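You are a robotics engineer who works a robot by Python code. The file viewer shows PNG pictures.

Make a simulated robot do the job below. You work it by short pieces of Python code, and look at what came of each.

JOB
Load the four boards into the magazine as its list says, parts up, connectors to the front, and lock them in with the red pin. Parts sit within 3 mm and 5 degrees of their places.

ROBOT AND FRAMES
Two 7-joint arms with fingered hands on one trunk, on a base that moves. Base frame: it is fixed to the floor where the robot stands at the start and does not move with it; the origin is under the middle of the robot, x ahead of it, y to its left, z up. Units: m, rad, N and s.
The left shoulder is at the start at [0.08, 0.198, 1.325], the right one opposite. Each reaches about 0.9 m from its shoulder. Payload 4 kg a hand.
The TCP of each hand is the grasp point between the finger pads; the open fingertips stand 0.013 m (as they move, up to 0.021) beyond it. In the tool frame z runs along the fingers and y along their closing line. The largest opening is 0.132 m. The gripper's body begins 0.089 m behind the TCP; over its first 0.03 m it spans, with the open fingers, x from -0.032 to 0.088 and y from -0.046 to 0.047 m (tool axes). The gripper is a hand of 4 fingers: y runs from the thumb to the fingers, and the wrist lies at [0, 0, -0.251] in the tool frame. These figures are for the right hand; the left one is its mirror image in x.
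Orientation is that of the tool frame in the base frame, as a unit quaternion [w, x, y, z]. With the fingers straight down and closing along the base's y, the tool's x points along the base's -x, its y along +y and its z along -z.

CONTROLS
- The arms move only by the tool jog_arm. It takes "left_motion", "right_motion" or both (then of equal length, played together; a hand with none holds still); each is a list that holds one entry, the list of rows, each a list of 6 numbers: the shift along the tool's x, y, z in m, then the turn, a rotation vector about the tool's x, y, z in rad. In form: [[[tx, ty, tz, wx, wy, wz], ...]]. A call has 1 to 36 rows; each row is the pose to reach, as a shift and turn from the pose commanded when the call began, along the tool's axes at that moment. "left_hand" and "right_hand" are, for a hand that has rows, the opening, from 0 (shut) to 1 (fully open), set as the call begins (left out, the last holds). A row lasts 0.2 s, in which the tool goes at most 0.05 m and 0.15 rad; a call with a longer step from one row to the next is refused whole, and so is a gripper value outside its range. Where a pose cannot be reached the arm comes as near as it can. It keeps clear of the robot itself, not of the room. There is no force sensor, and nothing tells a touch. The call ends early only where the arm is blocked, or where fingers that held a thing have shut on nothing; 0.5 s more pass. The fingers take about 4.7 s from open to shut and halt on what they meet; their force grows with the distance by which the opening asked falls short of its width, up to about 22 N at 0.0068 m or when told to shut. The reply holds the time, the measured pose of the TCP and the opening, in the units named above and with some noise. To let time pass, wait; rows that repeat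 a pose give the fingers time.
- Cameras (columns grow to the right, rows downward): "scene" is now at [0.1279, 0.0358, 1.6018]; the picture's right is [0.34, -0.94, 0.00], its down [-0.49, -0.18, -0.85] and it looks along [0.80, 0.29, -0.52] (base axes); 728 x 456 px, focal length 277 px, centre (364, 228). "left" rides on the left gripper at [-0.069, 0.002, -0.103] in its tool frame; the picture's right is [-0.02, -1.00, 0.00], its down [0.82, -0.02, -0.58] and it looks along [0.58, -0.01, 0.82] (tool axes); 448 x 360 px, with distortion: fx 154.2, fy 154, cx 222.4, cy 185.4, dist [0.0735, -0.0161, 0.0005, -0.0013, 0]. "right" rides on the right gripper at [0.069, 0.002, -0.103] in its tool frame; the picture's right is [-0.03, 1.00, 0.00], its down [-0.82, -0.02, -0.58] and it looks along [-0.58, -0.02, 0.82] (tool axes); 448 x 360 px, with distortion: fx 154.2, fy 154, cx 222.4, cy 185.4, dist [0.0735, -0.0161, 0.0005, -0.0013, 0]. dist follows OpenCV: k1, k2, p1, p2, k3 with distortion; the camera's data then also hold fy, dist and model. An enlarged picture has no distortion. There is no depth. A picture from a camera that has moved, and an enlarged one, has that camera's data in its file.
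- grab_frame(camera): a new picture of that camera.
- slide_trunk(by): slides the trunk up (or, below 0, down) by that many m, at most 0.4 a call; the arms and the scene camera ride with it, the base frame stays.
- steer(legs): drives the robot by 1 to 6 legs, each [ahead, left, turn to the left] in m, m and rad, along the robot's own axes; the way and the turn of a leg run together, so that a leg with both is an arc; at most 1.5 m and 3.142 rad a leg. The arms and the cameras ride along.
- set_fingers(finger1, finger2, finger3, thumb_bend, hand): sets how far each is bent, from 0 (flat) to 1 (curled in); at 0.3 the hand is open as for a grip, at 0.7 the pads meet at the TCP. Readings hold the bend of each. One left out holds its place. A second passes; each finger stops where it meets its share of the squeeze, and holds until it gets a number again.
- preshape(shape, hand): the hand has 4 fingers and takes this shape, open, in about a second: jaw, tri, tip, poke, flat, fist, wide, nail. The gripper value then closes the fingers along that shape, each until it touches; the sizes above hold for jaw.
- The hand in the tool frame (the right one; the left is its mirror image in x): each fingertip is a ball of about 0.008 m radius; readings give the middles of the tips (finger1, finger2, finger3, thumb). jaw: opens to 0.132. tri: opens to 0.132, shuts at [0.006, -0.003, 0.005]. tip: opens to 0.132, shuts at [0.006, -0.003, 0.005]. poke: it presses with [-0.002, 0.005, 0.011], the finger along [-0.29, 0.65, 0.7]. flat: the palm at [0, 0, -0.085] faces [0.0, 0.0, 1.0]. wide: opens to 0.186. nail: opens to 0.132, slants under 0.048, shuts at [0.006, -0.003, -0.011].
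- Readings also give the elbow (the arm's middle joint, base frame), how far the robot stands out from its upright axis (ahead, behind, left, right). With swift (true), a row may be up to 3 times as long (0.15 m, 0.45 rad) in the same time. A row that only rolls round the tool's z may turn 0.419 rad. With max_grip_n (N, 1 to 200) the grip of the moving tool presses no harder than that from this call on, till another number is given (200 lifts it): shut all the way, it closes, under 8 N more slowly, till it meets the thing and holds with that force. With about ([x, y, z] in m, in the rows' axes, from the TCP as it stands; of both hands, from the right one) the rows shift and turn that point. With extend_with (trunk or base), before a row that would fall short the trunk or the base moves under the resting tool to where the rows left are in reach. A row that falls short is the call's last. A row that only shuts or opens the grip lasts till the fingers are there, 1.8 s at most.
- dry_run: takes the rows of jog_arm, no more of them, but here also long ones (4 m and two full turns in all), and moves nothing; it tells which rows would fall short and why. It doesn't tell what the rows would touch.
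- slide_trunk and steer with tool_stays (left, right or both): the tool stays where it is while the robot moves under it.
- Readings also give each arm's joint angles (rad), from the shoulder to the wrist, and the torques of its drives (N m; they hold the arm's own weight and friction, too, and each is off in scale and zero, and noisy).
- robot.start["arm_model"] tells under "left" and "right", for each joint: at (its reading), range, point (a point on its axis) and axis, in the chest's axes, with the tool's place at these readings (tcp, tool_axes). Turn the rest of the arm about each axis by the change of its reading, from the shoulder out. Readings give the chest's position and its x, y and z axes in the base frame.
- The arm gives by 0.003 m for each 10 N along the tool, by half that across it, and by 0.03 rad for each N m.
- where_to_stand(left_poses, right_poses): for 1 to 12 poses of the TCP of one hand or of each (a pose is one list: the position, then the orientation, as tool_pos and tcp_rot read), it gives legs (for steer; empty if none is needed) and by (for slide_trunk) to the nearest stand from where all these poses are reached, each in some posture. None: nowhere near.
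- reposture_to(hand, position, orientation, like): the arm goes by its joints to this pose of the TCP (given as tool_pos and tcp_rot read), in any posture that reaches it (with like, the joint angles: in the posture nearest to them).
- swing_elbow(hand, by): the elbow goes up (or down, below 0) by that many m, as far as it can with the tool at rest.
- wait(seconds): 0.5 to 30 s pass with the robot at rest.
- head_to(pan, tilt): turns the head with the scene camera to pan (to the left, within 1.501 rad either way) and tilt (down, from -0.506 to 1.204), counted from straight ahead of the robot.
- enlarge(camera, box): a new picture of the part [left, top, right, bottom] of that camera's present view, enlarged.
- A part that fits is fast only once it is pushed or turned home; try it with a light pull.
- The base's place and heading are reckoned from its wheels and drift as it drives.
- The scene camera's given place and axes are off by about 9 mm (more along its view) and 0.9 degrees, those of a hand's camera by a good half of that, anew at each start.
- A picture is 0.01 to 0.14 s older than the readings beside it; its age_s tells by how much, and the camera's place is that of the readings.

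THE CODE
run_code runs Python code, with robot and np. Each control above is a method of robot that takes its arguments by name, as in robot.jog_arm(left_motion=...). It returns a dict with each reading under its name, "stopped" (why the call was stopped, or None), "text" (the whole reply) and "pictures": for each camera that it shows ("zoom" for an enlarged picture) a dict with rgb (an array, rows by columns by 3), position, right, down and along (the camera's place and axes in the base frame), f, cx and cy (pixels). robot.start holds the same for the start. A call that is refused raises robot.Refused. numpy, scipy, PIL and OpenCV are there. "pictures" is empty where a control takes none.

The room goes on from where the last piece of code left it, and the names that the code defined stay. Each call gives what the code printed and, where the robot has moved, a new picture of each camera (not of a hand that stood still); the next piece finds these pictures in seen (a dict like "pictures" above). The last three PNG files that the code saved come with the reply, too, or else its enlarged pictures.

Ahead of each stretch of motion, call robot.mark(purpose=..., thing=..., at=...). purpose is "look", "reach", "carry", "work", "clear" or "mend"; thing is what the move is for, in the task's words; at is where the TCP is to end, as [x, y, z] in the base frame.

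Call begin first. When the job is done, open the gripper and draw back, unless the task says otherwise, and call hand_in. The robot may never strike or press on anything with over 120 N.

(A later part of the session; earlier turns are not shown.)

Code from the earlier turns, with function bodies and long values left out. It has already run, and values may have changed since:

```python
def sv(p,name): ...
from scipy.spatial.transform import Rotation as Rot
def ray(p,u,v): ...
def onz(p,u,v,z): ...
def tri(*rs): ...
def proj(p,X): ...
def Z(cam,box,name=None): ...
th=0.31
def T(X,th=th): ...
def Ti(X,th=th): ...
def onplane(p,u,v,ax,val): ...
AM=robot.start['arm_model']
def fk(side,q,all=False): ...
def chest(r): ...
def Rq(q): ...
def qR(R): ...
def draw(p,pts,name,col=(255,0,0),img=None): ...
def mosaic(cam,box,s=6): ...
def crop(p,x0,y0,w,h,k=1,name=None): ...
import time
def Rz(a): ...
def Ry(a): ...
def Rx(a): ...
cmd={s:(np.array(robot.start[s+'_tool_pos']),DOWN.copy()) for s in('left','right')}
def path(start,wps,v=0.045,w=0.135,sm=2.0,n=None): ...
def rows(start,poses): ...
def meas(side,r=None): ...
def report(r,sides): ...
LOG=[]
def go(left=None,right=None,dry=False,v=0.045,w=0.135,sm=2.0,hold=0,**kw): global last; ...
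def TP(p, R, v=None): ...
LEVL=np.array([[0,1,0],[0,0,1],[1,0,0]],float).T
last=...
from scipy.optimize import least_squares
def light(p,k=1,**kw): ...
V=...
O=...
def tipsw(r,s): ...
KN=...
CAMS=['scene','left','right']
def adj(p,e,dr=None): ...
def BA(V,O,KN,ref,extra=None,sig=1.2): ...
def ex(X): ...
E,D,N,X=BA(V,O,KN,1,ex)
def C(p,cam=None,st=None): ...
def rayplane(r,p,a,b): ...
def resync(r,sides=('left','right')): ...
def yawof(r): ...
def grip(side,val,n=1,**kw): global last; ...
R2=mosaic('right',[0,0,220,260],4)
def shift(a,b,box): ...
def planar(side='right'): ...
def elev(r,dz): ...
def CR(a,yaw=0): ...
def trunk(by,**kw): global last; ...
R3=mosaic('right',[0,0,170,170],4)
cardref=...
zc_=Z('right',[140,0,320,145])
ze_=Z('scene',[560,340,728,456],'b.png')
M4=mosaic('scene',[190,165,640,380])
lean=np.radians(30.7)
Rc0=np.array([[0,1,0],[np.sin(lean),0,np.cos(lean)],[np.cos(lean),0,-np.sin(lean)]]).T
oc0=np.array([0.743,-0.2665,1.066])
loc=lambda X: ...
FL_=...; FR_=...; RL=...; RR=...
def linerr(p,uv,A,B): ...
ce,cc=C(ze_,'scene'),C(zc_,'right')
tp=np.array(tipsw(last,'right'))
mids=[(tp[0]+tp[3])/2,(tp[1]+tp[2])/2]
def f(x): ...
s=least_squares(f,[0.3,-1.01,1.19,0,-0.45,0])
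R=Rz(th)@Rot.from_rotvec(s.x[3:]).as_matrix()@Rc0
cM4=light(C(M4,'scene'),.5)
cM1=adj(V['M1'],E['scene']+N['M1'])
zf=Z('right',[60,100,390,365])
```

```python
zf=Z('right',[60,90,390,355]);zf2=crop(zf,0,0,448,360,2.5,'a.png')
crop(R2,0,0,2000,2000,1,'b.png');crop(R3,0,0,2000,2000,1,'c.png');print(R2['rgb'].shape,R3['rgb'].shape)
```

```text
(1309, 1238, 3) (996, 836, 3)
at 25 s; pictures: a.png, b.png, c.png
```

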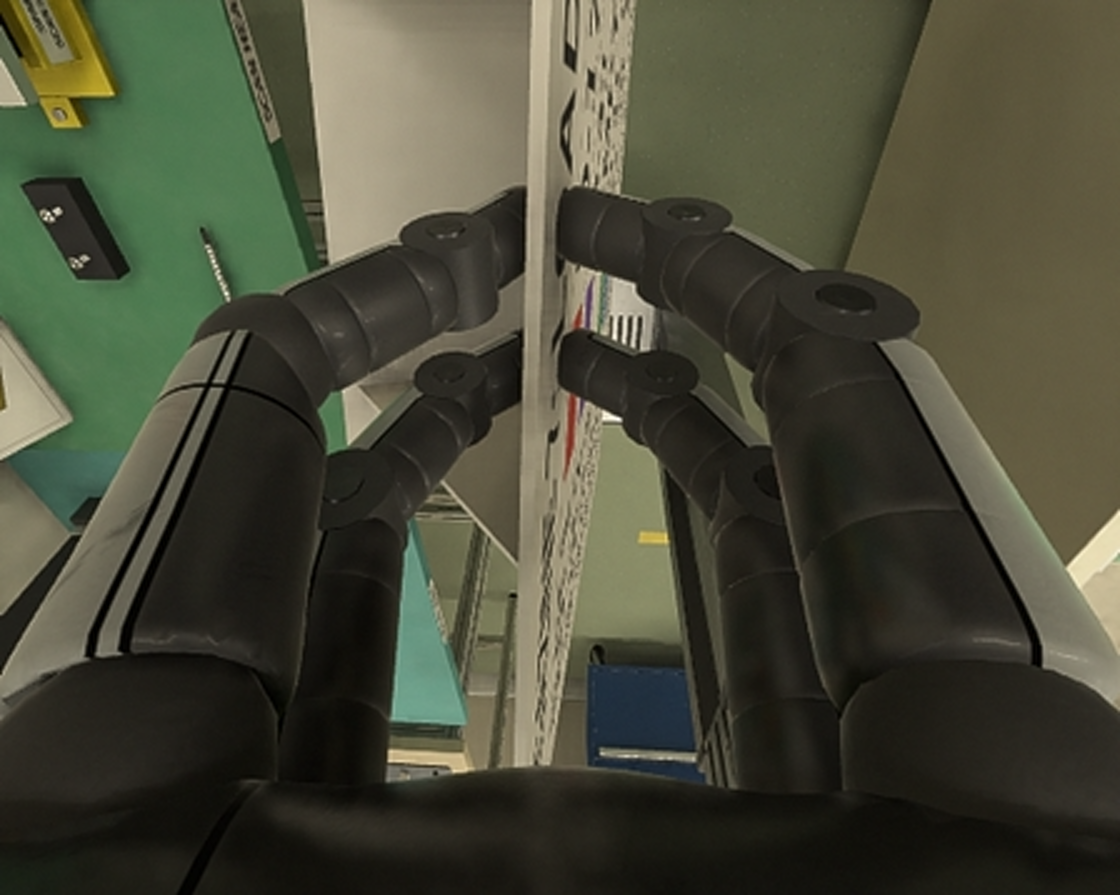

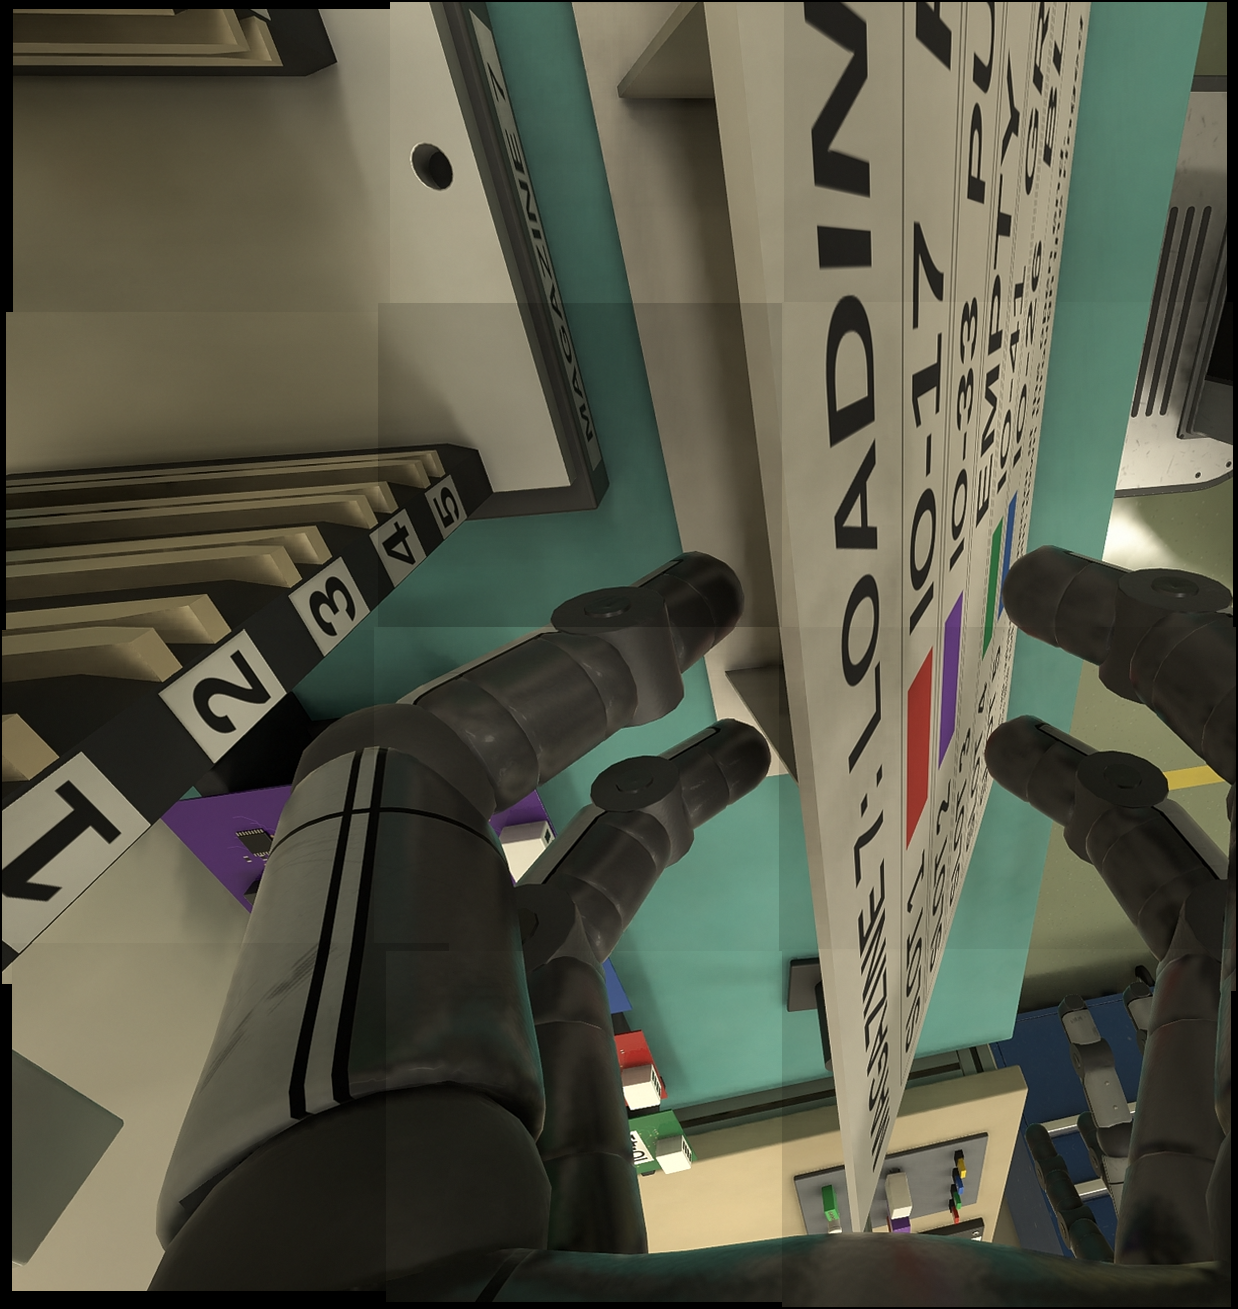

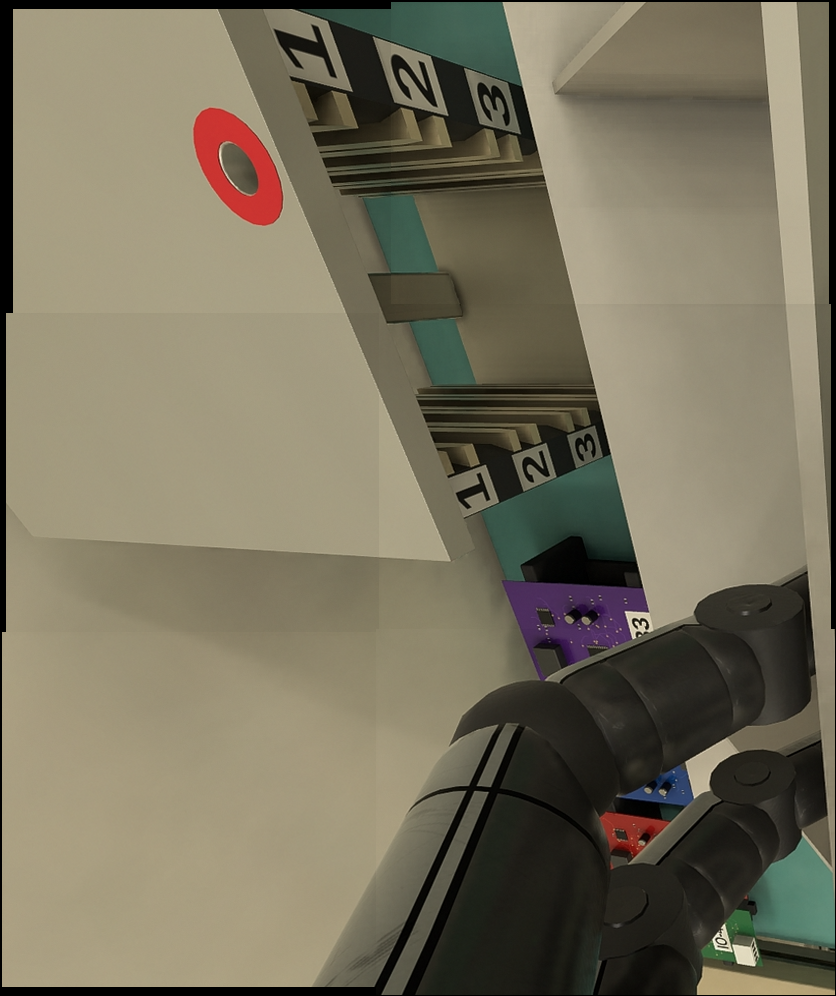

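```python
def totool(side,X,r=None): p,R=meas(side,r); return (np.array(X)-p)@R
cz=C(zf2,'right');p_,R_=meas('right')
for n,a,b in [('dip',(686,213),(665,372)),('pip',(847,299),(770,481)),('dip thumb',(449,231),(450,374))]:
    ra,rb=ray(cz,*a),ray(cz,*b);X_,e=tri(ra,(rb[0]+0.036*R_[:,0],rb[1]));print(n,totool('right',X_),np.round(e,4))
V['m4c']=light(crop(M4,940,20,440,720,2),cam='scene',st=1,sig=2,grp='M4');V['m4b']=light(crop(M4,0,300,920,320,1.8),cam='scene',st=1,sig=2,grp='M4')
V['R2']=light(R2,cam='right',st=1);V['R3']=light(R3,cam='right',st=1)
def lab(s,k,ot=None,it=None,ib=None,ob=None): return {f'{s}{k}{n}':x for n,x in dict(ot=ot,it=it,ib=ib,ob=ob).items() if x}
O['m4c']={**lab('L',1,None,None,(247,710),(186,711)),**lab('L',2,(187,753),(248,752),(248,814),(188,815)),**lab('L',3,(189,855),(248,854),(249,910),(190,911)),**lab('L',4,(192,949),(249,948),(250,1003),(193,1004)),**lab('L',5,(194,1038),(250,1037),(251,1088),(195,1089)),
**lab('R',1,None,None,(694,706),(755,705)),**lab('R',2,(748,745),(684,746),(677,809),(740,808)),**lab('R',3,(731,848),(669,849),(663,907),(723,906)),**lab('R',4,(715,943),(656,944),(650,998),(708,997)),**lab('R',5,(699,1031),(643,1032),(637,1084),(692,1083)),
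**dict(roofFL=(179,624),roofFR=(801,614),roofBL=(180,96),roofBR=(714,88),roofuL=(181,657),roofuR=(798,649),hole=(619,573),flFL=(197,1246),flFR=(692,1239),hole2=(547,1201),wLo=(196,1156),wLi=(252,1156),wRi=(626,1151),wRo=(683,1151),stopL=(382,755),stopR=(452,754),
 L2a=(281,757),L2b=(281,769),L2c=(281,795),L2d=(281,807),R2a=(652,753),R2b=(651,765),R2c=(646,790),R2d=(645,801),chL=(262,1132),chR=(611,1128))}
O['R2']={**lab('L',1,None,None,(82,752),(150,825)),**lab('L',2,(213,763),(159,695),(245,629),(286,692)),**lab('L',3,(324,655),(289,595),(340,556),(370,609)),**lab('L',4,(396,585),(370,533),(404,508),(427,553)),**lab('L',5,(445,537),(425,492),(450,473),(466,515)),
**dict(flFL=(571,486),hole2=(432,167),wLo=(493,493),wLi=(478,451),wRi=(337,61),L2a=(130,640),L2b=(150,627),L2c=(188,604),L2d=(205,594),chL=(447,444),chR=(305,76))}
O['R3']={**lab('R',1,None,None,(351,93),(328,22)),**lab('R',2,(374,37),(394,102),(449,115),(431,57)),**lab('R',3,(464,68),(479,124),(520,134),(508,83)),**lab('L',1,None,None,(486,465),(499,502)),**lab('L',2,(524,491),(513,455),(547,444),(556,476)),**lab('L',3,(577,468),(568,435),(594,426),(603,457)),**dict(hole=(238,167),roofFL=(451,561),roofBL=(34,537),uBR=(503,580))}
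O['M0'].update(roofFL=(554,121),roofFR=(683,122),roofBL=(515,36),roofBR=(623,37));O['R1'].pop('hole',None);O['R1'].update(flFR=(493,64),flFL=(534,331),hole2=(484,155))
O['m4b']=dict(gBR=(486,89),gFR=(351,451),rFL=(413,452),rFR=(720,456),rBR=(843,91),rBL=(568,89),bFL=(806,454),bFR=(1114,449),bBR=(1184,85),bBL=(906,89),uFL=(1192,452),uFR=(1502,446),uBR=(1533,83),uBL=(1254,88),
 rc1=(470,447),rc2=(588,450),rc3=(583,425),rc4=(461,424),rc5=(478,372),rc6=(598,373),uc1=(1251,447),uc2=(1369,444),uc3=(1368,420),uc4=(1248,421),uc5=(1254,369),uc6=(1370,368),bc5=(1118,107),bc6=(1008,109),bc4=(1120,61),bc3=(1020,63))
PAR0=dict(u0=.857,v0=-.336,z1=1.065,yaw=0,pit=.045,wo=.072,lo=.072,li=.055,lh=.013,lz=0,ov=.034,zr=.05,rt=.01,rd=.17,zf=-.225,ha=-.018,hb=-.03,wi=.056,sa=.16,sw=.01,ri=.046,gh=.006,gt=.005,ca=.01,cw=.051,bz=.8735,
 cl=.034,cr=-.006,cf=.001,cd=.02,chh=.012)
for c,v_ in zip('grbu',(.278,.153,.028,-.097)): PAR0.update({c+'_u':.87,c+'_v':v_,c+'_y':0.})
def boardpts(P):
    return dict(FL=(0,.05,0),FR=(0,-.05,0),BL=(.16,.05,0),BR=(.16,-.05,0),c1=(P['cf'],P['cl'],0),c2=(P['cf'],P['cr'],0),c3=(P['cf'],P['cr'],P['chh']),c4=(P['cf'],P['cl'],P['chh']),c5=(P['cd'],P['cl'],P['chh']),c6=(P['cd'],P['cr'],P['chh']))
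def magpts(P):
    m={}
    for s,g in(('L',1),('R',-1)):
        for k in range(1,6):
            z=-(k-1)*P['pit']
            for n,b,h in(('ot','lo',1),('it','li',1),('ib','li',-1),('ob','lo',-1)): m[f'{s}{k}{n}']=(0,g*P[b],z+P['lz']+h*P['lh'])
            for n,h in zip('abcd',(P['gh']+P['gt'],P['gh'],-P['gh'],-P['gh']-P['gt'])): m[f'{s}{k}{n}']=(0,g*P['ri'],z+h)
        m.update({'roofF'+s:(-P['ov'],g*P['wo'],P['zr']),'roofB'+s:(P['rd'],g*P['wo'],P['zr']),'roofu'+s:(-P['ov'],g*P['wo'],P['zr']-P['rt']),'flF'+s:(-P['ov'],g*P['wo'],P['zf']),f'w{s}o':(0,g*P['wo'],P['zf']),f'w{s}i':(0,g*P['wi'],P['zf']),'stop'+s:(P['sa'],g*P['sw'],P['zf']),'ch'+s:(P['ca'],g*P['cw'],P['zf'])})
    m.update(hole=(P['ha'],P['hb'],P['zr']),hole2=(P['ha'],P['hb'],P['zf']));return m
def model(P):
    m=magpts(P);A=(np.array(list(m.values()))@Rz(P['yaw']).T+[P['u0'],P['v0'],P['z1']])@Rz(th).T;X=dict(zip(m,A))
    b=boardpts(P)
    for c in 'grbu':
        B=np.array(list(b.values()))
        if c=='b': B[4:]=B[4:]*[-1,-1,1]+[.16,0,0]
        X.update(zip([c+n for n in b],(B@Rz(P[c+'_y']).T+[P[c+'_u'],P[c+'_v'],P['bz']])@Rz(th).T))
    return X
def BA2(V,O,KN,ref,P0_,E0=None):
    mn=set(model(P0_));pk=list(P0_)
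    names=sorted({n for v in O for n in O[v] if n not in mn and sum(n in O[w] for w in O)>1})
    X0=np.array([tri(*[ray(V[v],*O[v][n]) for v in O if n in O[v]])[0] for n in names])
    sts=sorted({V[v]['st'] for v in V}-{ref});gs=sorted({V[v].get('grp',v) for v in V})
    def un(x):
        E={c:x[6*i:6*i+6] for i,c in enumerate(CAMS)};k=18
        D={s:x[k+3*i:k+3*i+3] for i,s in enumerate(sts)};k+=3*len(sts)
        N={v:x[k+6*i:k+6*i+6] for i,v in enumerate(gs)};k+=6*len(gs)
        P=dict(zip(pk,x[k:k+len(pk)]));k+=len(pk)
        return E,D,N,P,{**dict(zip(names,x[k:].reshape(-1,3))),**model(P)}
    def res(x,show=False):
        E,D,N,P,X=un(x);out=[]
        for v in O:
            p=adj(V[v],E[V[v]['cam']]+N[V[v].get('grp',v)],D.get(V[v]['st']));ns=[n for n in O[v] if n in X]
            e=proj(p,np.array([X[n] for n in ns]))-np.array([O[v][n] for n in ns]);out.append(e.ravel()/V[v].get('sig',1.0))
            if show: print(v,'rms',np.sqrt((e**2).mean()).round(2),{n:x.round(1).tolist() for n,x in zip(ns,e) if np.abs(x).max()>2.5*V[v].get('sig',1.0)})
        for v,Xk,uv in KN:
            p=adj(V[v],E[V[v]['cam']]+(N[V[v].get('grp',v)] if np.linalg.norm(Xk-V[v]['position'])>0.2 else 0));o,d=ray(p,*uv);out.append(np.cross(Xk-o,d)/0.0015)
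        for c in CAMS: out.append(E[c]/(np.array([.008,.008,.025,.012,.012,.012])*(1 if c=='scene' else .6)))
        for s in D: out.append(D[s]/[.01,.01,.015])
        for v in N: out.append(N[v]/[.0005,.0005,.0005,.001,.001,.001])
        out.append((np.array(list(P.values()))-np.array(list(P0_.values())))/0.05)
        return np.concatenate(out)
    x0=np.r_[np.concatenate([E0[c] for c in CAMS]),np.zeros(3*len(sts)+6*len(gs)),list(P0_.values()),X0.ravel()]
    s=least_squares(res,x0,x_scale=0.01,max_nfev=8);s=least_squares(res,s.x,x_scale=0.01,loss='soft_l1',f_scale=2,max_nfev=10);res(s.x,True)
    return un(s.x)
t0=time.time();E,D,N,P,X=BA2(V,O,KN,1,PAR0,E);print(time.time()-t0)
print(E,D);print({k:round(float(x),4) for k,x in P.items()});print({k:(x*1e3).round(1).tolist() for k,x in N.items()})
```

```text
dip [ 0.0286  0.0219 -0.0139] [0. 0.]
pip [ 0.0306  0.0346 -0.0451] [0.0009 0.0009]
dip thumb [ 0.0225 -0.0237 -0.0063] [0.0021 0.0021]
M0 rms 0.56 {}
M1 rms 0.54 {}
R1 rms 0.62 {}
R0 rms 0.41 {}
L1 rms 0.41 {}
L0 rms 0.5 {}
m4c rms 1.36 {}
R2 rms 0.82 {'L4ob': [-0.8, 2.8]}
R3 rms 0.68 {}
m4b rms 1.73 {'rc3': [-6.6, 0.2]}
2.8651089668273926
{'scene': array([ 0.0064, -0.001 ,  0.0128,  0.004 , -0.0098,  0.005 ]), 'left': array([-0.0015,  0.0001,  0.0199,  0.0001, -0.0049,  0.0018]), 'right': array([-0.002 ,  0.0026,  0.0018, -0.0003, -0.0009, -0.0098])} {0: array([-0.0051,  0.0037,  0.0043])}
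{'u0': 0.8487, 'v0': -0.3353, 'z1': 1.0639, 'yaw': 0.0123, 'pit': 0.0403, 'wo': 0.0699, 'lo': 0.0695, 'li': 0.0546, 'lh': 0.0121, 'lz': -0.0006, 'ov': 0.0302, 'zr': 0.0505, 'rt': 0.0111, 'rd': 0.1589, 'zf': -0.2075, 'ha': -0.0165, 'hb': -0.0302, 'wi': 0.0539, 'sa': 0.1521, 'sw': 0.0112, 'ri': 0.0457, 'gh': 0.0048, 'gt': 0.0046, 'ca': 0.0099, 'cw': 0.0508, 'bz': 0.8718, 'cl': 0.0311, 'cr': -0.0071, 'cf': 0.0018, 'cd': 0.0227, 'chh': 0.0135, 'g_u': 0.8694, 'g_v': 0.2778, 'g_y': 0.0369, 'r_u': 0.87, 'r_v': 0.1564, 'r_y': -0.0141, 'b_u': 0.8708, 'b_v': 0.0287, 'b_y': 0.0169, 'u_u': 0.8713, 'u_v': -0.0969, 'u_y': 0.0208}
{'L0': [-0.2, -0.0, -0.2, 0.1, -0.3, -0.1], 'L1': [0.1, 0.0, 0.2, -0.1, 0.2, 0.1], 'M0': [0.1, -0.2, -0.1, 0.8, 0.4, -0.1], 'M1': [-0.1, 0.2, 0.0, -0.3, -0.3, 0.2], 'M4': [0.1, -0.1, 0.1, -0.5, -0.1, -0.0], 'R0': [0.1, 0.2, -0.4, -0.2, 0.4, -0.2], 'R1': [-0.8, 0.2, 0.1, 0.3, -0.4, -0.4], 'R2': [0.3, -0.1, 1.1, -0.6, 0.7, 0.2], 'R3': [0.1, 0.1, -0.5, 0.3, -0.7, 0.2]}
at 25 s; pictures: none, as the robot has not moved
```

```python
def ik(side,p,R,q0,r=None,dz=0,wq=0.02):
    c,Rc=chest(r or last);c=c+[0,0,dz];rg=np.array(AM[side]['range']);q0=np.array(q0,float)
    def f(q):
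        P_,Rt=fk(side,q);return np.r_[(c+Rc@P_-p)*10,Rot.from_matrix(Rc@Rt@R.T).as_rotvec()*2,(q-q0)*wq]
    s=least_squares(f,np.clip(q0,rg[:,0]+1e-3,rg[:,1]-1e-3),bounds=(rg[:,0],rg[:,1]));return s.x,np.abs(s.fun[:6]).max()
def armpts(side,q,r=None,dz=0):
    c,Rc=chest(r or last);c=c+[0,0,dz];P_,Rt,pts,axs=fk(side,q,True);return T(c+Rc@P_),Rz(-th)@Rc@Rt,[T(c+Rc@x) for x in pts],[T(Rc@a) for a in axs]
cM0=adj(V['M0'],E['scene']+N['M0'],D[0]);cR1=adj(V['R1'],E['right']+N['R1'])
print('pin knob top',T(rayplane(ray(cM0,125,174),cR1,(659,740),(661,920))),'stand top',T(rayplane(ray(cM0,143,316),cR1,(659,740),(661,920))))
print('pin base',[T(onz(cM0,*q,0.806)) for q in [(113,377),(169,382),(184,336),(148,355)]])
def LV(yaw=0,pitch=0,roll=0): return Rz(np.radians(yaw))@Ry(np.radians(pitch))@Rx(np.radians(roll))@LEVL
hov=TP([0.79,0.04,1.02],LV(8,3))
qa=np.array(last['left_joint angles']);qb,e=ik('left',*hov,[0.3,-0.3,0.6,1.0,0,0.4,0]);print(qb,e)
for s in np.linspace(0,1,9):
    p,R,pts,_=armpts('left',qa+(qb-qa)*s)
    hp=[p+R@np.array(x) for x in [(.03,.082,0),(-.03,.082,0),(.03,-.082,0),(-.03,-.082,0),(-.1,0,-.11)]]
    print(p,'pin dist',min(np.linalg.norm(h[:2]-[0.728,0.197]) for h in hp).round(3))
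```

```text
pin knob top [0.7293 0.1895 1.0982] stand top [0.7308 0.1943 0.88  ]
pin base [array([0.7004, 0.2323, 0.806 ]), array([0.6965, 0.1636, 0.806 ]), array([0.7628, 0.1563, 0.806 ]), array([0.7329, 0.1964, 0.806 ])]
[ 0.2832 -0.6291  1.1198  0.7925 -0.6546  0.3191  0.4707] 0.0012501634192303218
[0.5916 0.0555 1.0831] pin dist 0.122
[0.621  0.0427 1.0459] pin dist 0.107
[0.6573 0.0501 1.0126] pin dist 0.078
[0.6937 0.0725 0.9878] pin dist 0.045
[0.7263 0.0996 0.9758] pin dist 0.026
[0.7542 0.1188 0.978 ] pin dist 0.014
[0.7765 0.1185 0.9908] pin dist 0.045
[0.7902 0.0921 1.0073] pin dist 0.082
[0.79 0.04 1.02] pin dist 0.139
at 25 s; pictures: none, as the robot has not moved
```

```python
hov=TP([0.78,-0.06,1.02],LV(0,3))
qb,e=ik('left',*hov,[0.1,-0.6,1.2,0.5,0,0.45,0]);print(qb,e)
dmin=1
for s in np.linspace(0,1,17):
    p,R,pts,_=armpts('left',qa+(qb-qa)*s)
    hp=[p+R@np.array(x) for x in [(.03,.082,0),(-.03,.082,0),(.03,-.082,0),(-.03,-.082,0),(-.1,0,-.11)]]
    dmin=min(dmin,min(np.linalg.norm(h[:2]-[0.73,0.195]) for h in hp))
print(dmin)
if dmin>0.055:
    robot.mark(purpose='reach',thing='red board IO-17',at=[float(x) for x in Ti([0.881,0.15,0.872])])
    r=robot.reposture_to(hand='left',position=[float(x) for x in hov[0]],orientation=qR(hov[1]),like=[float(x) for x in qb]);last=r;cmd['left']=hov;report(r,['left'])
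    r5=last;L5=mosaic('left',[40,0,400,330],3)
    trunk(-0.10)
    cr=Z('right',[160,110,290,215],'a.png')
    print(shift(cardref,cr,(195,0,290,110)))
```

```text
[ 0.0643 -0.7972  1.3793  0.5965 -0.3087  0.3997  0.0935] 0.0004297331462975924
0.10236106764605789
t 29.2 stopped None chest [0.2587, -0.21, 1.423] base [0.2566, -0.2097, 0.314]
left T [ 0.7802 -0.059   1.0196] err mm [ 0.2  1.  -0.4] rot [-0.001  0.001 -0.002] gap 0.1318 [0.3, 0.3, 0.3, 0.3] 
  q [0.065, -0.785, 1.333, 0.642, -0.314, 0.387, 0.106] tau [-0.71, 5.06, 10.5, 5.17, 0.16, 0.82, 0.06] elbow [ 0.2587 -0.0776  1.1809]
t 31.0 stopped None chest [0.2577, -0.2084, 1.3243] base [0.2566, -0.2097, 0.314]
left T [ 0.7807 -0.0609  0.9207] err mm [ 0.7 -0.9  0.7] rot [-0.002  0.001 -0.003] gap 0.1318 [0.3, 0.3, 0.3, 0.3] 
  q [0.063, -0.785, 1.332, 0.641, -0.307, 0.389, 0.099] tau [-0.77, 5.33, 10.05, 5.07, 0.23, 0.86, 0.0] elbow [ 0.2555 -0.0768  1.0788]
right T [ 0.2962 -1.0108  1.076 ] err mm [-3.8 -0.8  2. ] rot [0.001 0.004 0.003] gap 0.0013 [0.71, 0.71, 0.71, 0.69] 
  q [1.536, 0.518, 1.222, 0.232, 2.14, 2.59, -2.569] tau [0.73, 15.66, 14.33, 7.24, 0.32, 0.11, 0.06] elbow [ 0.2723 -0.7154  1.2434]
[-8.21  3.49]
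at 31 s; pictures: scene, right, left, a.png
```

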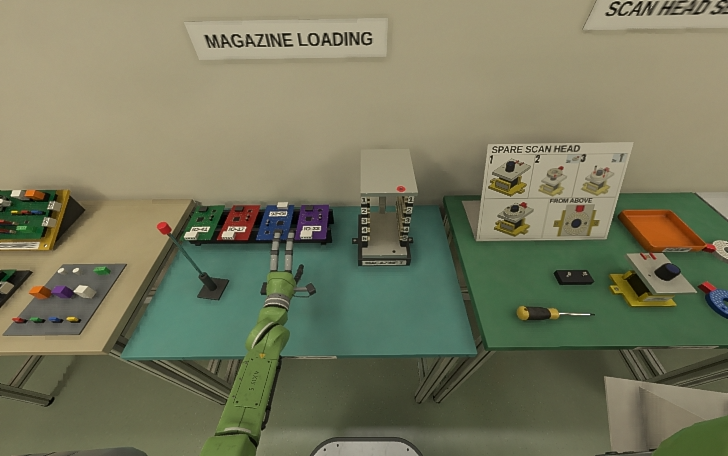

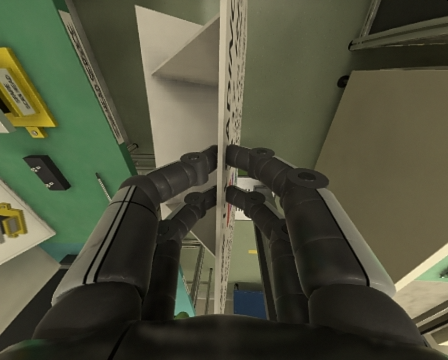

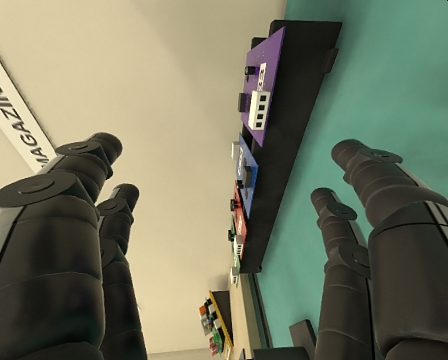

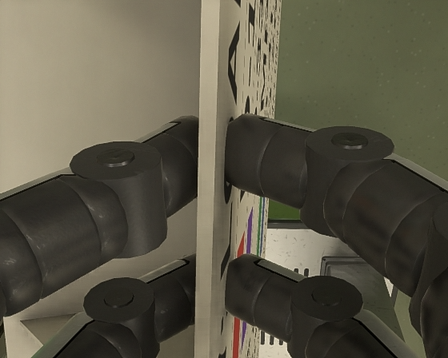

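```python
r6=last
L6=mosaic('left',[205,15,300,290],5);M6=mosaic('scene',[150,140,430,345])
print(L5['rgb'].shape,L6['rgb'].shape,M6['rgb'].shape)
def around(p,cam,pts,m,k,name=None):
    uv=proj(C(p,cam),np.array(pts));a=uv.min(0)-m;b=uv.max(0)+m;a=np.maximum(a,0);return crop(p,a[0],a[1],b[0]-a[0],b[1]-a[1],k,name)
bp=[X[c+n] for c in 'grbu' for n in('FL','FR','BL','BR')]
l6=around(L6,'left',bp,40,1.2,'a.png');l5=around(L5,'left',bp,30,2.2,'b.png');m6=around(M6,'scene',bp+[Ti([.73,.19,1.1]),Ti([.53,-.12,.93])],40,1.3,'c.png')
```

```text
(1060, 1215, 3) (1615, 849, 3) (1272, 2036, 3)
at 31 s; pictures: a.png, b.png, c.png
```

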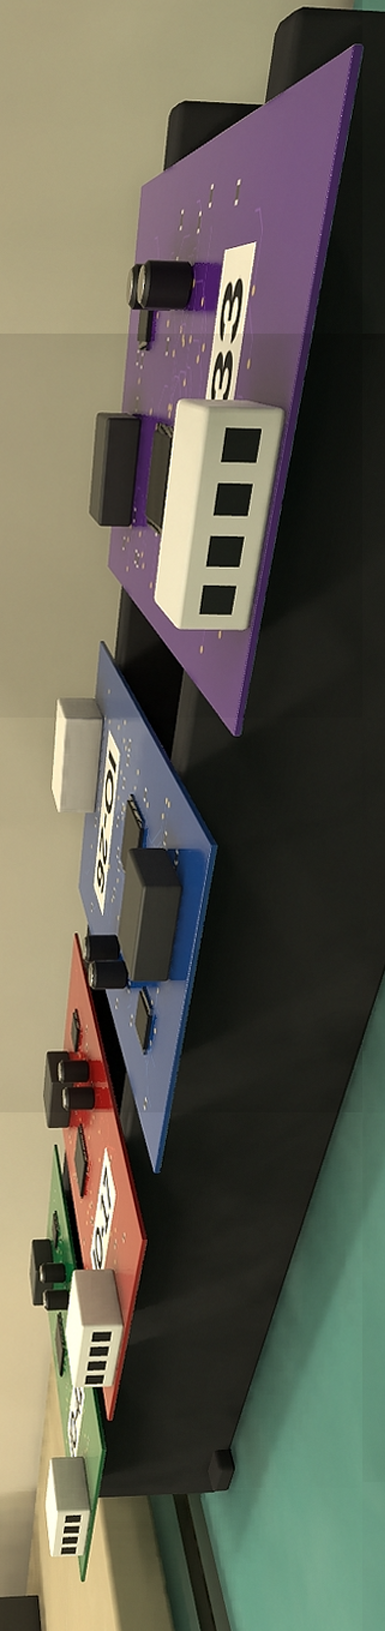

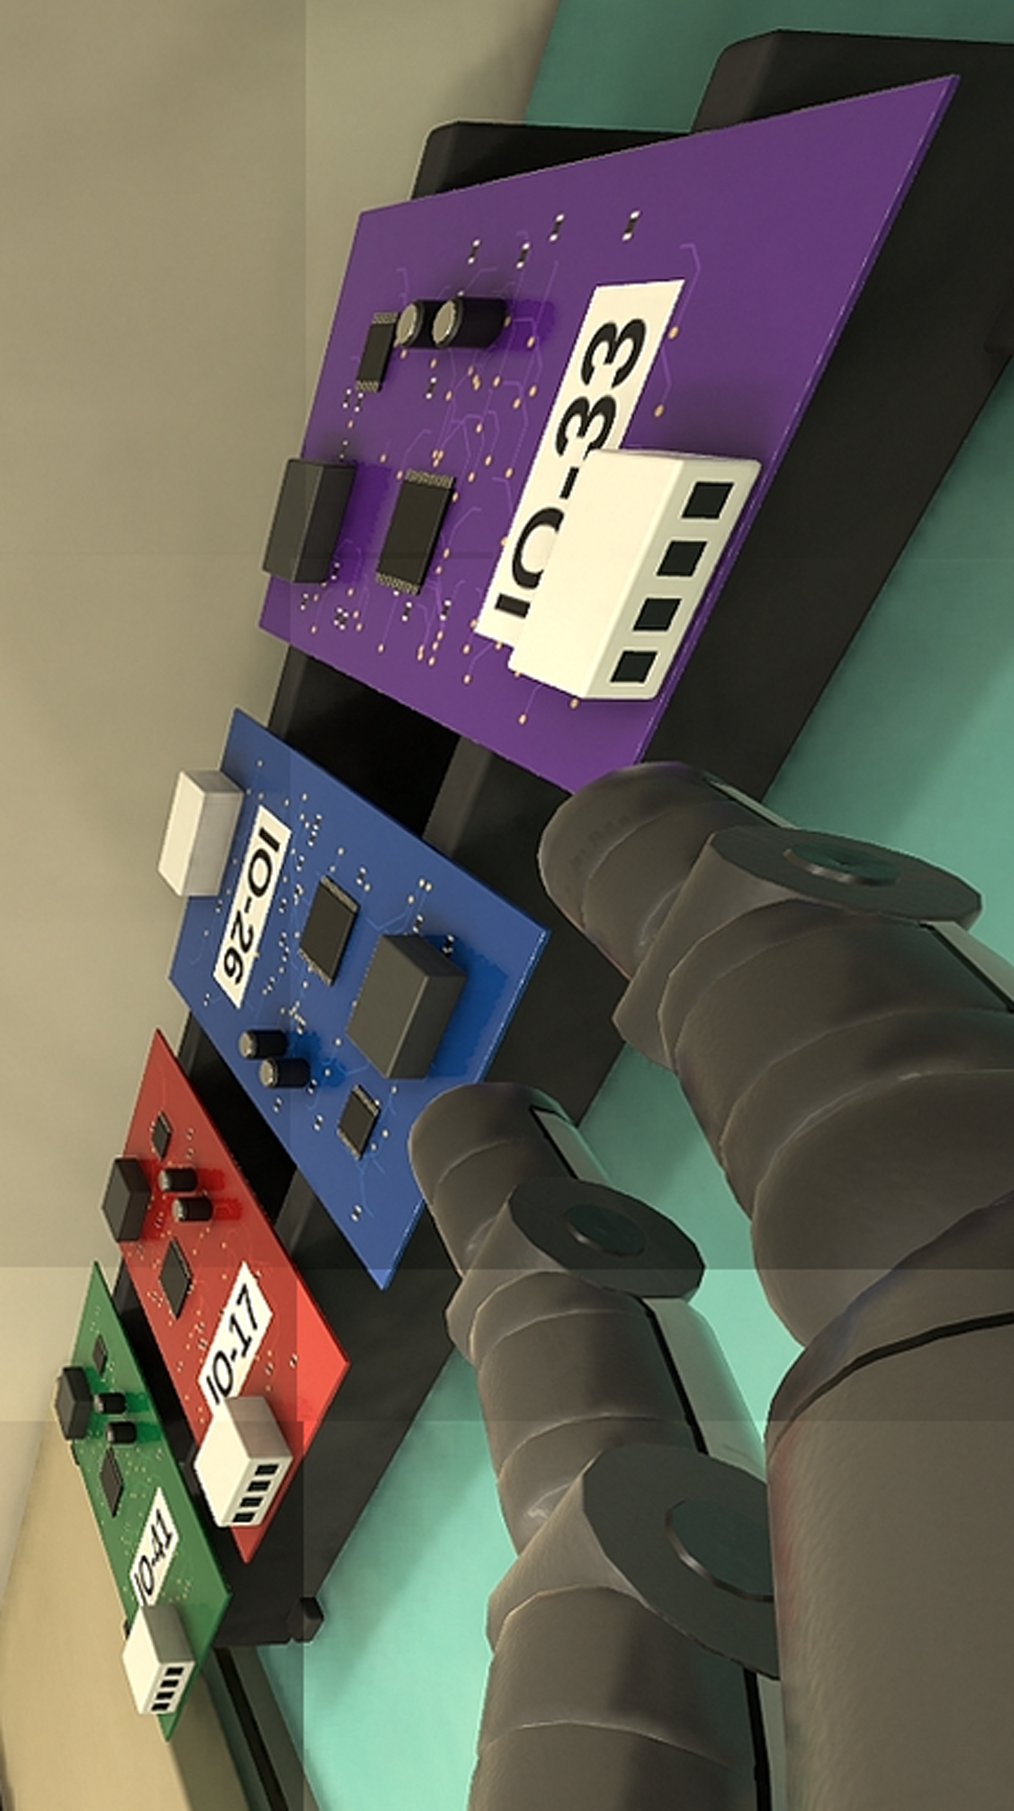

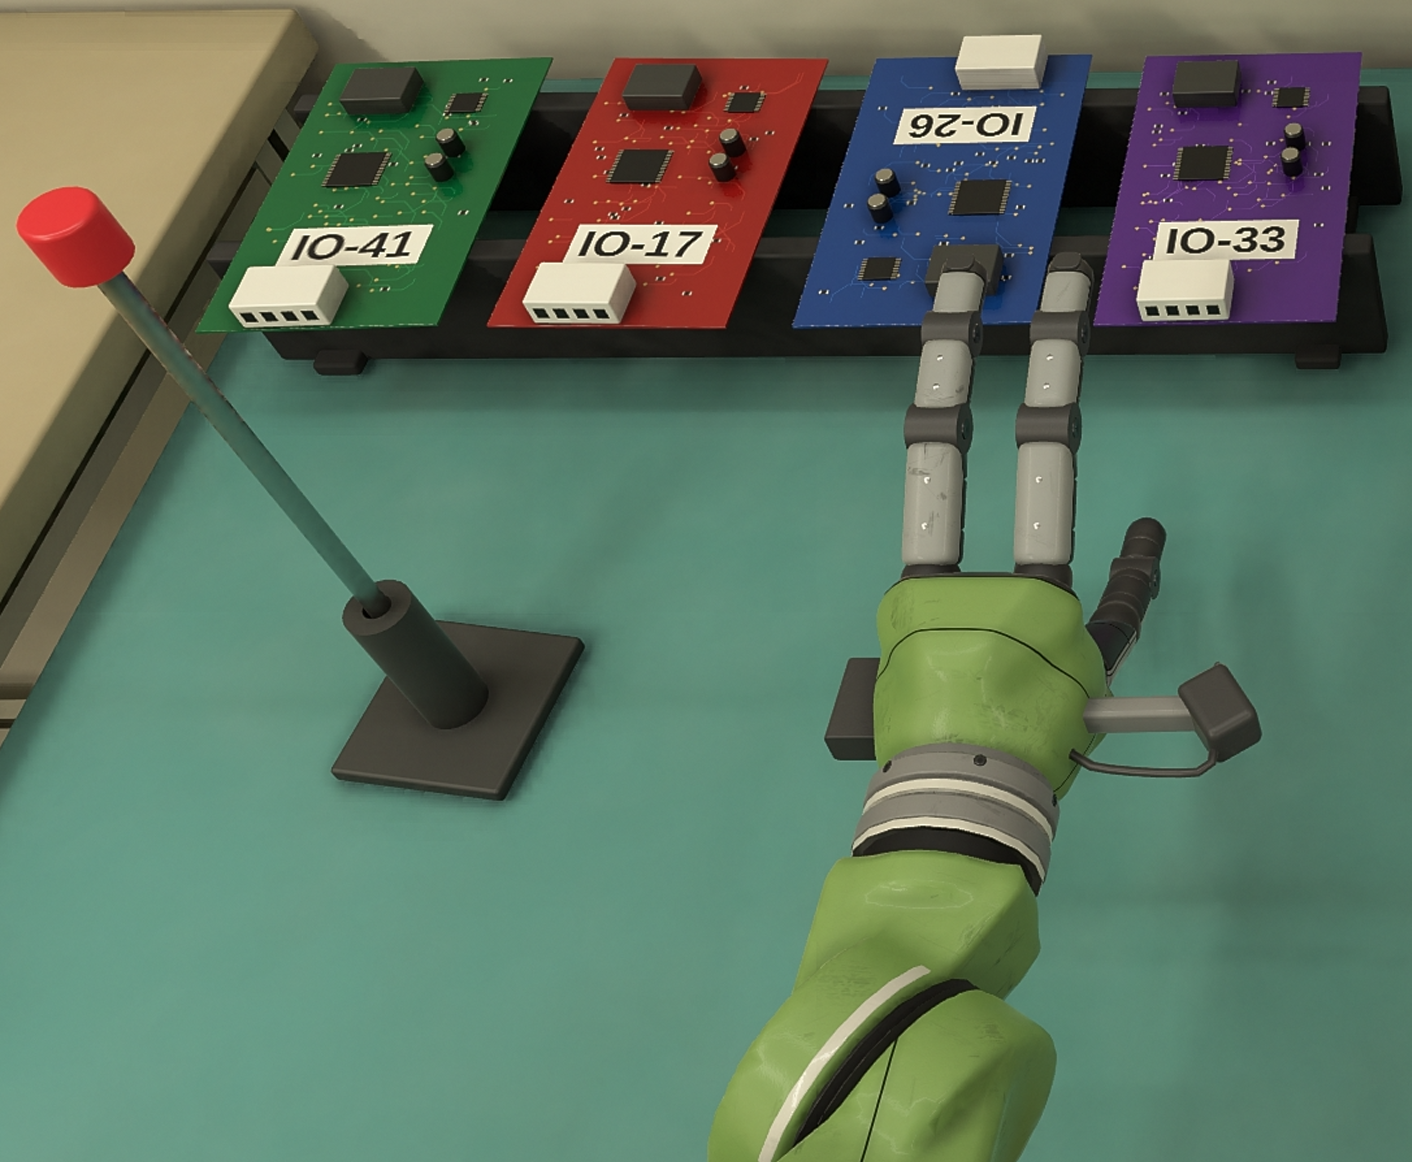

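```python
V['l6']=light(l6,cam='left',st=1,sig=1.3);V['l5']=light(l5,cam='left',st=1,sig=1.5);V['m6']=light(m6,cam='scene',st=1,sig=1.5)
O['l6']=dict(uFR=(355,45),uFL=(236,735),uBR=(142,186),uBL=(108,566),bBR=(103,642),bFR=(212,846),bFL=(158,1172),rBR=(77,934),rFR=(143,1240),rFL=(109,1418),gBR=(56,1145),gFR=(103,1451),gFL=(81,1581),uc2=(286,403),uc1=(247,631),uc3=(207,401),uc4=(177,629),uc6=(178,399),uc5=(154,601))
O['l5']=dict(uFR=(952,75),uBR=(360,213),uBL=(259,625),bBR=(234,709),bBL=(168,975),bFR=(545,930),bFL=(381,1288),rBR=(157,1029),rFR=(346,1363),rFL=(246,1562),gBR=(95,1262),gFR=(230,1607),gFL=(166,1740),uc2=(763,460),uc1=(656,699),uc3=(681,456),uc4=(583,698),uc6=(591,449),uc5=(508,667))
O['m6']=dict(gFL=(197,331),gFR=(439,323),gBR=(553,57),gBL=(339,63),rFL=(488,324),rFR=(726,327),rBR=(829,59),rBL=(617,58),bFL=(793,326),bBR=(1092,55),bBL=(877,58),uFL=(1094,324),uFR=(1336,321),uBR=(1361,52),uBL=(1146,56))
t6=tipsw(r6,'left');KN+=[('m6',t6[3],(1145,538))]
E,D,N,P,X=BA2(V,O,KN,1,P,E)
print(E,D);print({k:round(float(x),4) for k,x in P.items()});print({k:(x*1e3).round(1).tolist() for k,x in N.items()})
c6=adj(V['m6'],E['scene']+N['m6']);p_,R_=meas('left')
def ony(p,uv,y):
    o,d=ray(p,*uv);o=(o-p_)@R_;d=d@R_;return o+d*(y-o[1])/d[1]
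print('box',[ony(c6,q,0.015) for q in [(848,659),(825,738)]],'cam',[ony(c6,q,y) for q,y in [((1220,662),.012),((1262,725),0),((1222,762),0),((1200,775),0),((1075,765),0)]])
print('flange',[ony(c6,q,0) for q in [(853,850),(1052,855),(1055,1060),(710,1140),(1110,690)]])
print('stand top',T(onz(c6,378,606,0.88)),'pin',T(onz(c6,378,605,0.88)),'base',[T(onz(c6,*q,0.806)) for q in [(332,770),(503,793),(584,638)]],'knob',tri(ray(c6,60,217),ray(adj(V['M0'],E['scene']+N['M0'],D[0]),125,175)))
print('left bench',[T(onz(c6,*q,0.87)) for q in [(298,12),(0,505)]])
```

```text
M0 rms 0.59 {}
M1 rms 0.51 {}
R1 rms 0.65 {}
R0 rms 0.47 {}
L1 rms 0.63 {}
L0 rms 0.28 {}
m4c rms 1.36 {}
R2 rms 0.8 {'L4ob': [-0.8, 2.7]}
R3 rms 0.68 {}
m4b rms 2.26 {'rc1': [6.6, 1.4], 'rc3': [-9.5, -0.3], 'uc3': [-6.2, -0.1], 'bc5': [-5.9, -0.1]}
l6 rms 1.32 {'uc6': [1.3, -3.3]}
l5 rms 2.08 {'gFR': [-1.2, -10.2]}
m6 rms 0.65 {}
{'scene': array([ 0.0067, -0.0015,  0.0129,  0.0029, -0.0097,  0.0051]), 'left': array([-0.0037,  0.0004,  0.0202, -0.0001,  0.0052,  0.0017]), 'right': array([-0.0022,  0.0023,  0.0019,  0.    , -0.0005, -0.0092])} {0: array([-0.0052,  0.0028,  0.0052])}
{'u0': 0.8487, 'v0': -0.3356, 'z1': 1.0636, 'yaw': 0.0122, 'pit': 0.0404, 'wo': 0.07, 'lo': 0.0695, 'li': 0.0546, 'lh': 0.0121, 'lz': -0.0006, 'ov': 0.0301, 'zr': 0.0505, 'rt': 0.0111, 'rd': 0.1587, 'zf': -0.2077, 'ha': -0.0164, 'hb': -0.0302, 'wi': 0.054, 'sa': 0.152, 'sw': 0.0112, 'ri': 0.0457, 'gh': 0.0048, 'gt': 0.0046, 'ca': 0.0099, 'cw': 0.0508, 'bz': 0.8704, 'cl': 0.0303, 'cr': -0.0063, 'cf': 0.0018, 'cd': 0.0228, 'chh': 0.0137, 'g_u': 0.8701, 'g_v': 0.2784, 'g_y': 0.0335, 'r_u': 0.8707, 'r_v': 0.1568, 'r_y': -0.0151, 'b_u': 0.8715, 'b_v': 0.0287, 'b_y': 0.0194, 'u_u': 0.8719, 'u_v': -0.0971, 'u_y': 0.0223}
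{'L0': [-0.1, -0.0, -0.1, 0.1, -0.2, -0.0], 'L1': [-0.0, -0.1, 0.2, -0.0, -0.1, 0.3], 'M0': [0.0, -0.2, -0.1, 1.0, 0.4, 0.2], 'M1': [-0.2, 0.2, 0.1, -0.2, -0.3, 0.1], 'M4': [0.1, -0.1, 0.2, -0.3, -0.1, 0.1], 'R0': [0.1, 0.2, -0.4, -0.3, 0.5, -0.3], 'R1': [-0.9, 0.1, 0.2, 0.4, -0.5, -0.2], 'R2': [0.3, -0.1, 1.2, -0.6, 0.6, 0.2], 'R3': [0.2, 0.1, -0.6, 0.3, -0.7, 0.2], 'l5': [-0.4, 0.1, -0.3, 0.1, 0.4, 0.1], 'l6': [0.2, 0.2, 0.3, -0.2, -0.2, -0.3], 'm6': [0.1, 0.1, -0.2, -0.4, -0.0, -0.3]}
box [array([ 0.0464,  0.015 , -0.1102]), array([ 0.0459,  0.015 , -0.1399])] cam [array([-0.0761,  0.012 , -0.1092]), array([-0.0906, -0.    , -0.1256]), array([-0.0794,  0.    , -0.1394]), array([-0.0729,  0.    , -0.1441]), array([-0.0317,  0.    , -0.1406])]
flange [array([ 0.0327,  0.    , -0.1709]), array([-0.0306,  0.    , -0.1725]), array([-0.0446,  0.    , -0.2379]), array([ 0.0498,  0.    , -0.2617]), array([-0.038 ,  0.    , -0.1123])]
stand top [0.7297 0.1929 0.88  ] pin [0.7302 0.1931 0.88  ] base [array([0.7017, 0.2333, 0.806 ]), array([0.6921, 0.1631, 0.806 ]), array([0.7603, 0.1543, 0.806 ])] knob (array([0.637 , 0.4032, 1.0961]), [4.423172434240582e-05, 4.4231724342488846e-05])
left bench [array([1.064 , 0.3679, 0.87  ]), array([0.7816, 0.3669, 0.87  ])]
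at 31 s; pictures: none, as the robot has not moved
```

```python
def fing(f1=None,f2=None,f3=None,t=None):
    global last
    kw={k:float(v) for k,v in dict(finger1=f1,finger2=f2,finger3=f3,thumb_bend=t).items() if v is not None}
    r=robot.set_fingers(hand='left',**kw);last=r;report(r,['left']);print('  tips',r['left_fingertips']);return r
def bgrasp(c,yaw,pitch=2,depth=0.013,lat=-0.006):
    R=Rz(P[c+'_y'])@LV(yaw,pitch)
    tip=np.array([P[c+'_u'],P[c+'_v'],P['bz']-0.0008])+Rz(P[c+'_y'])@[depth,lat,0]
    return tip-R@[0,0,0.005],R
gp,gR=bgrasp('r',14);print(gp)
pre_=gp-gR@[0,0,0.03]
wp=[TP([0.80,0.09,0.885],LV(10,2)),TP(pre_-gR@[0,0,0.015],gR),TP(pre_,gR,0.015)]
r=go(left=wp,dry=True)
if 'every row is in reach' in r['text']:
    fing(.645,.56,.645,.645)
    if min(last['left_bend'])>0.5:
        go(left=wp)
        l7=Z('left',[160,60,290,230],'a.png');m7=Z('scene',[180,195,300,305],'b.png')
```

```text
[0.8788 0.1494 0.8698]
8 every row is in reach
left fingertips at the last pose, as now bent (base frame): [[0.781, 0.383, 0.945], [0.763, 0.414, 0.945], [0.758, 0.412, 0.797], [0.777, 0.381, 0.797]]
t 32.2 stopped None chest [0.2579, -0.2083, 1.3243] base [0.2566, -0.2097, 0.314]
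left T [ 0.7808 -0.0609  0.9202] err mm [ 0.8 -0.9  0.2] rot [-0.001  0.001 -0.002] gap 0.0455 [0.54, 0.48, 0.54, 0.63] 
  q [0.063, -0.784, 1.332, 0.641, -0.307, 0.389, 0.099] tau [-0.71, 5.0, 10.34, 5.41, 0.11, 0.81, 0.05] elbow [ 0.2555 -0.0768  1.0788]
  tips [[-0.0175, 0.0319, 0.0097], [0.0181, 0.0435, 0.0093], [0.018, -0.0323, 0.0093], [-0.0177, -0.0279, 0.0097]]
at 32 s; pictures: scene, left
```

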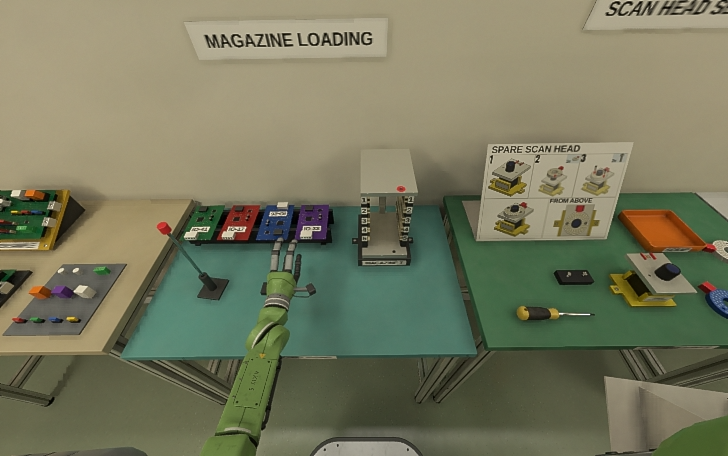

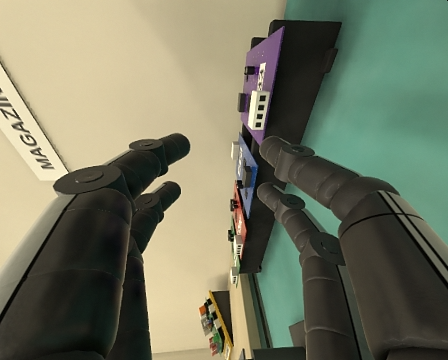

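```python
go(left=wp)
print(last['left_fingertips'])
l7=Z('left',[160,60,290,230],'a.png');m7=Z('scene',[180,195,300,305],'b.png')
```

```text
t 33.5 stopped stopped in row 3 (left hand): the arm was blocked (arm near the robot's body); the commanded pose is now the measured one chest [0.257, -0.2077, 1.3199] base [0.2566, -0.2097, 0.314]
["left joints allow a turn about the tool's z of: [4.712, -2.967]", "stopped in row 3 (left hand): the arm was blocked (arm near the robot's body); the commanded pose is now the measured one"]
left T [ 0.7806 -0.0531  0.92  ] err mm [ -69.  -195.7   49.2] rot [ 0.     0.02  -0.226] gap 0.0211 [0.64, 0.56, 0.64, 0.64] 
  q [0.086, -0.785, 1.33, 0.654, -0.363, 0.38, 0.154] tau [-0.5, 5.32, 10.47, 5.11, 0.07, 0.87, 0.07] elbow [ 0.2597 -0.0778  1.0776]
[[-0.0177, 0.0182, 0.0059], [0.0175, 0.031, 0.0048], [0.0185, -0.0173, 0.0059], [-0.0169, -0.0177, 0.0039]]
at 34 s; pictures: scene, left, a.png, b.png
```

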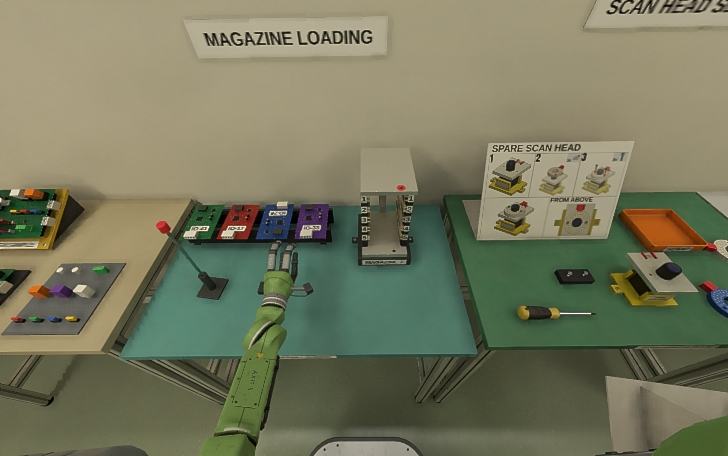

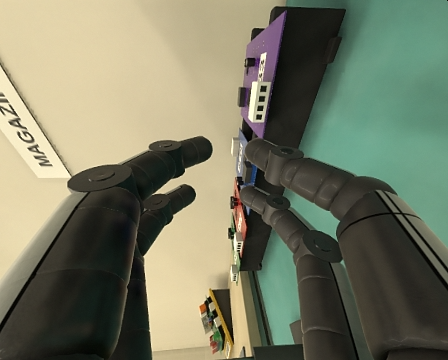

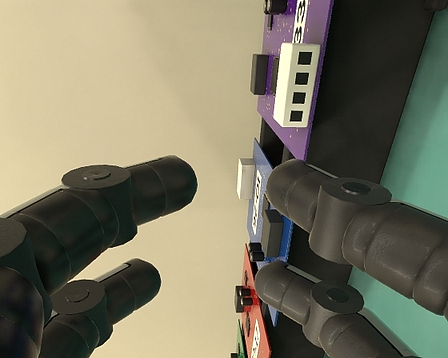

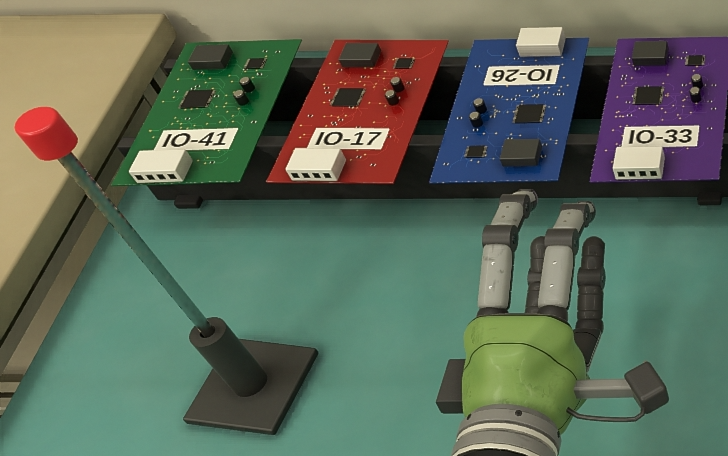

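```python
_go=go
def go(left=None,right=None,dry=False,**kw):
    r=_go(left,right,dry,**kw)
    if not dry and r['stopped']: resync(r,[s for s,x in(('left',left),('right',right)) if x is not None])
    return r
resync(last,['left'])
wp=[TP([0.832,-0.05,0.89],LV(0,2)),TP([0.835,0.11,0.875],LV(12,2)),TP(pre_-gR@[0,0,0.01],gR),TP(pre_,gR,0.015)]
r=go(left=wp,dry=True,v=0.035)
if 'every row is in reach' in r['text']:
    robot.mark(purpose='reach',thing='red board IO-17',at=[float(x) for x in Ti(gp)])
    go(left=wp,v=0.035)
    l7=Z('left',[160,60,290,230],'a.png');m7=Z('scene',[180,195,300,305],'b.png')
```

```text
10 every row is in reach
left fingertips at the last pose, as now bent (base frame): [[0.78, 0.383, 0.887], [0.761, 0.414, 0.9], [0.761, 0.413, 0.851], [0.778, 0.382, 0.851]]
t 36.1 stopped None chest [0.2592, -0.2075, 1.3211] base [0.2566, -0.2097, 0.314]
["left joints allow a turn about the tool's z of: [3.491, -2.793]"]
left T [0.8499 0.1437 0.8684] err mm [ 0.4  1.1 -2.4] rot [-0.001 -0.004 -0.001] gap 0.021 [0.64, 0.56, 0.64, 0.64] 
  q [0.442, -0.065, 0.833, 0.293, -0.607, 0.606, 0.243] tau [-0.58, 11.22, 10.86, 4.73, 0.27, 0.78, 0.09] elbow [ 0.3807 -0.0209  1.0584]
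at 36 s; pictures: scene, left, a.png, b.png
```

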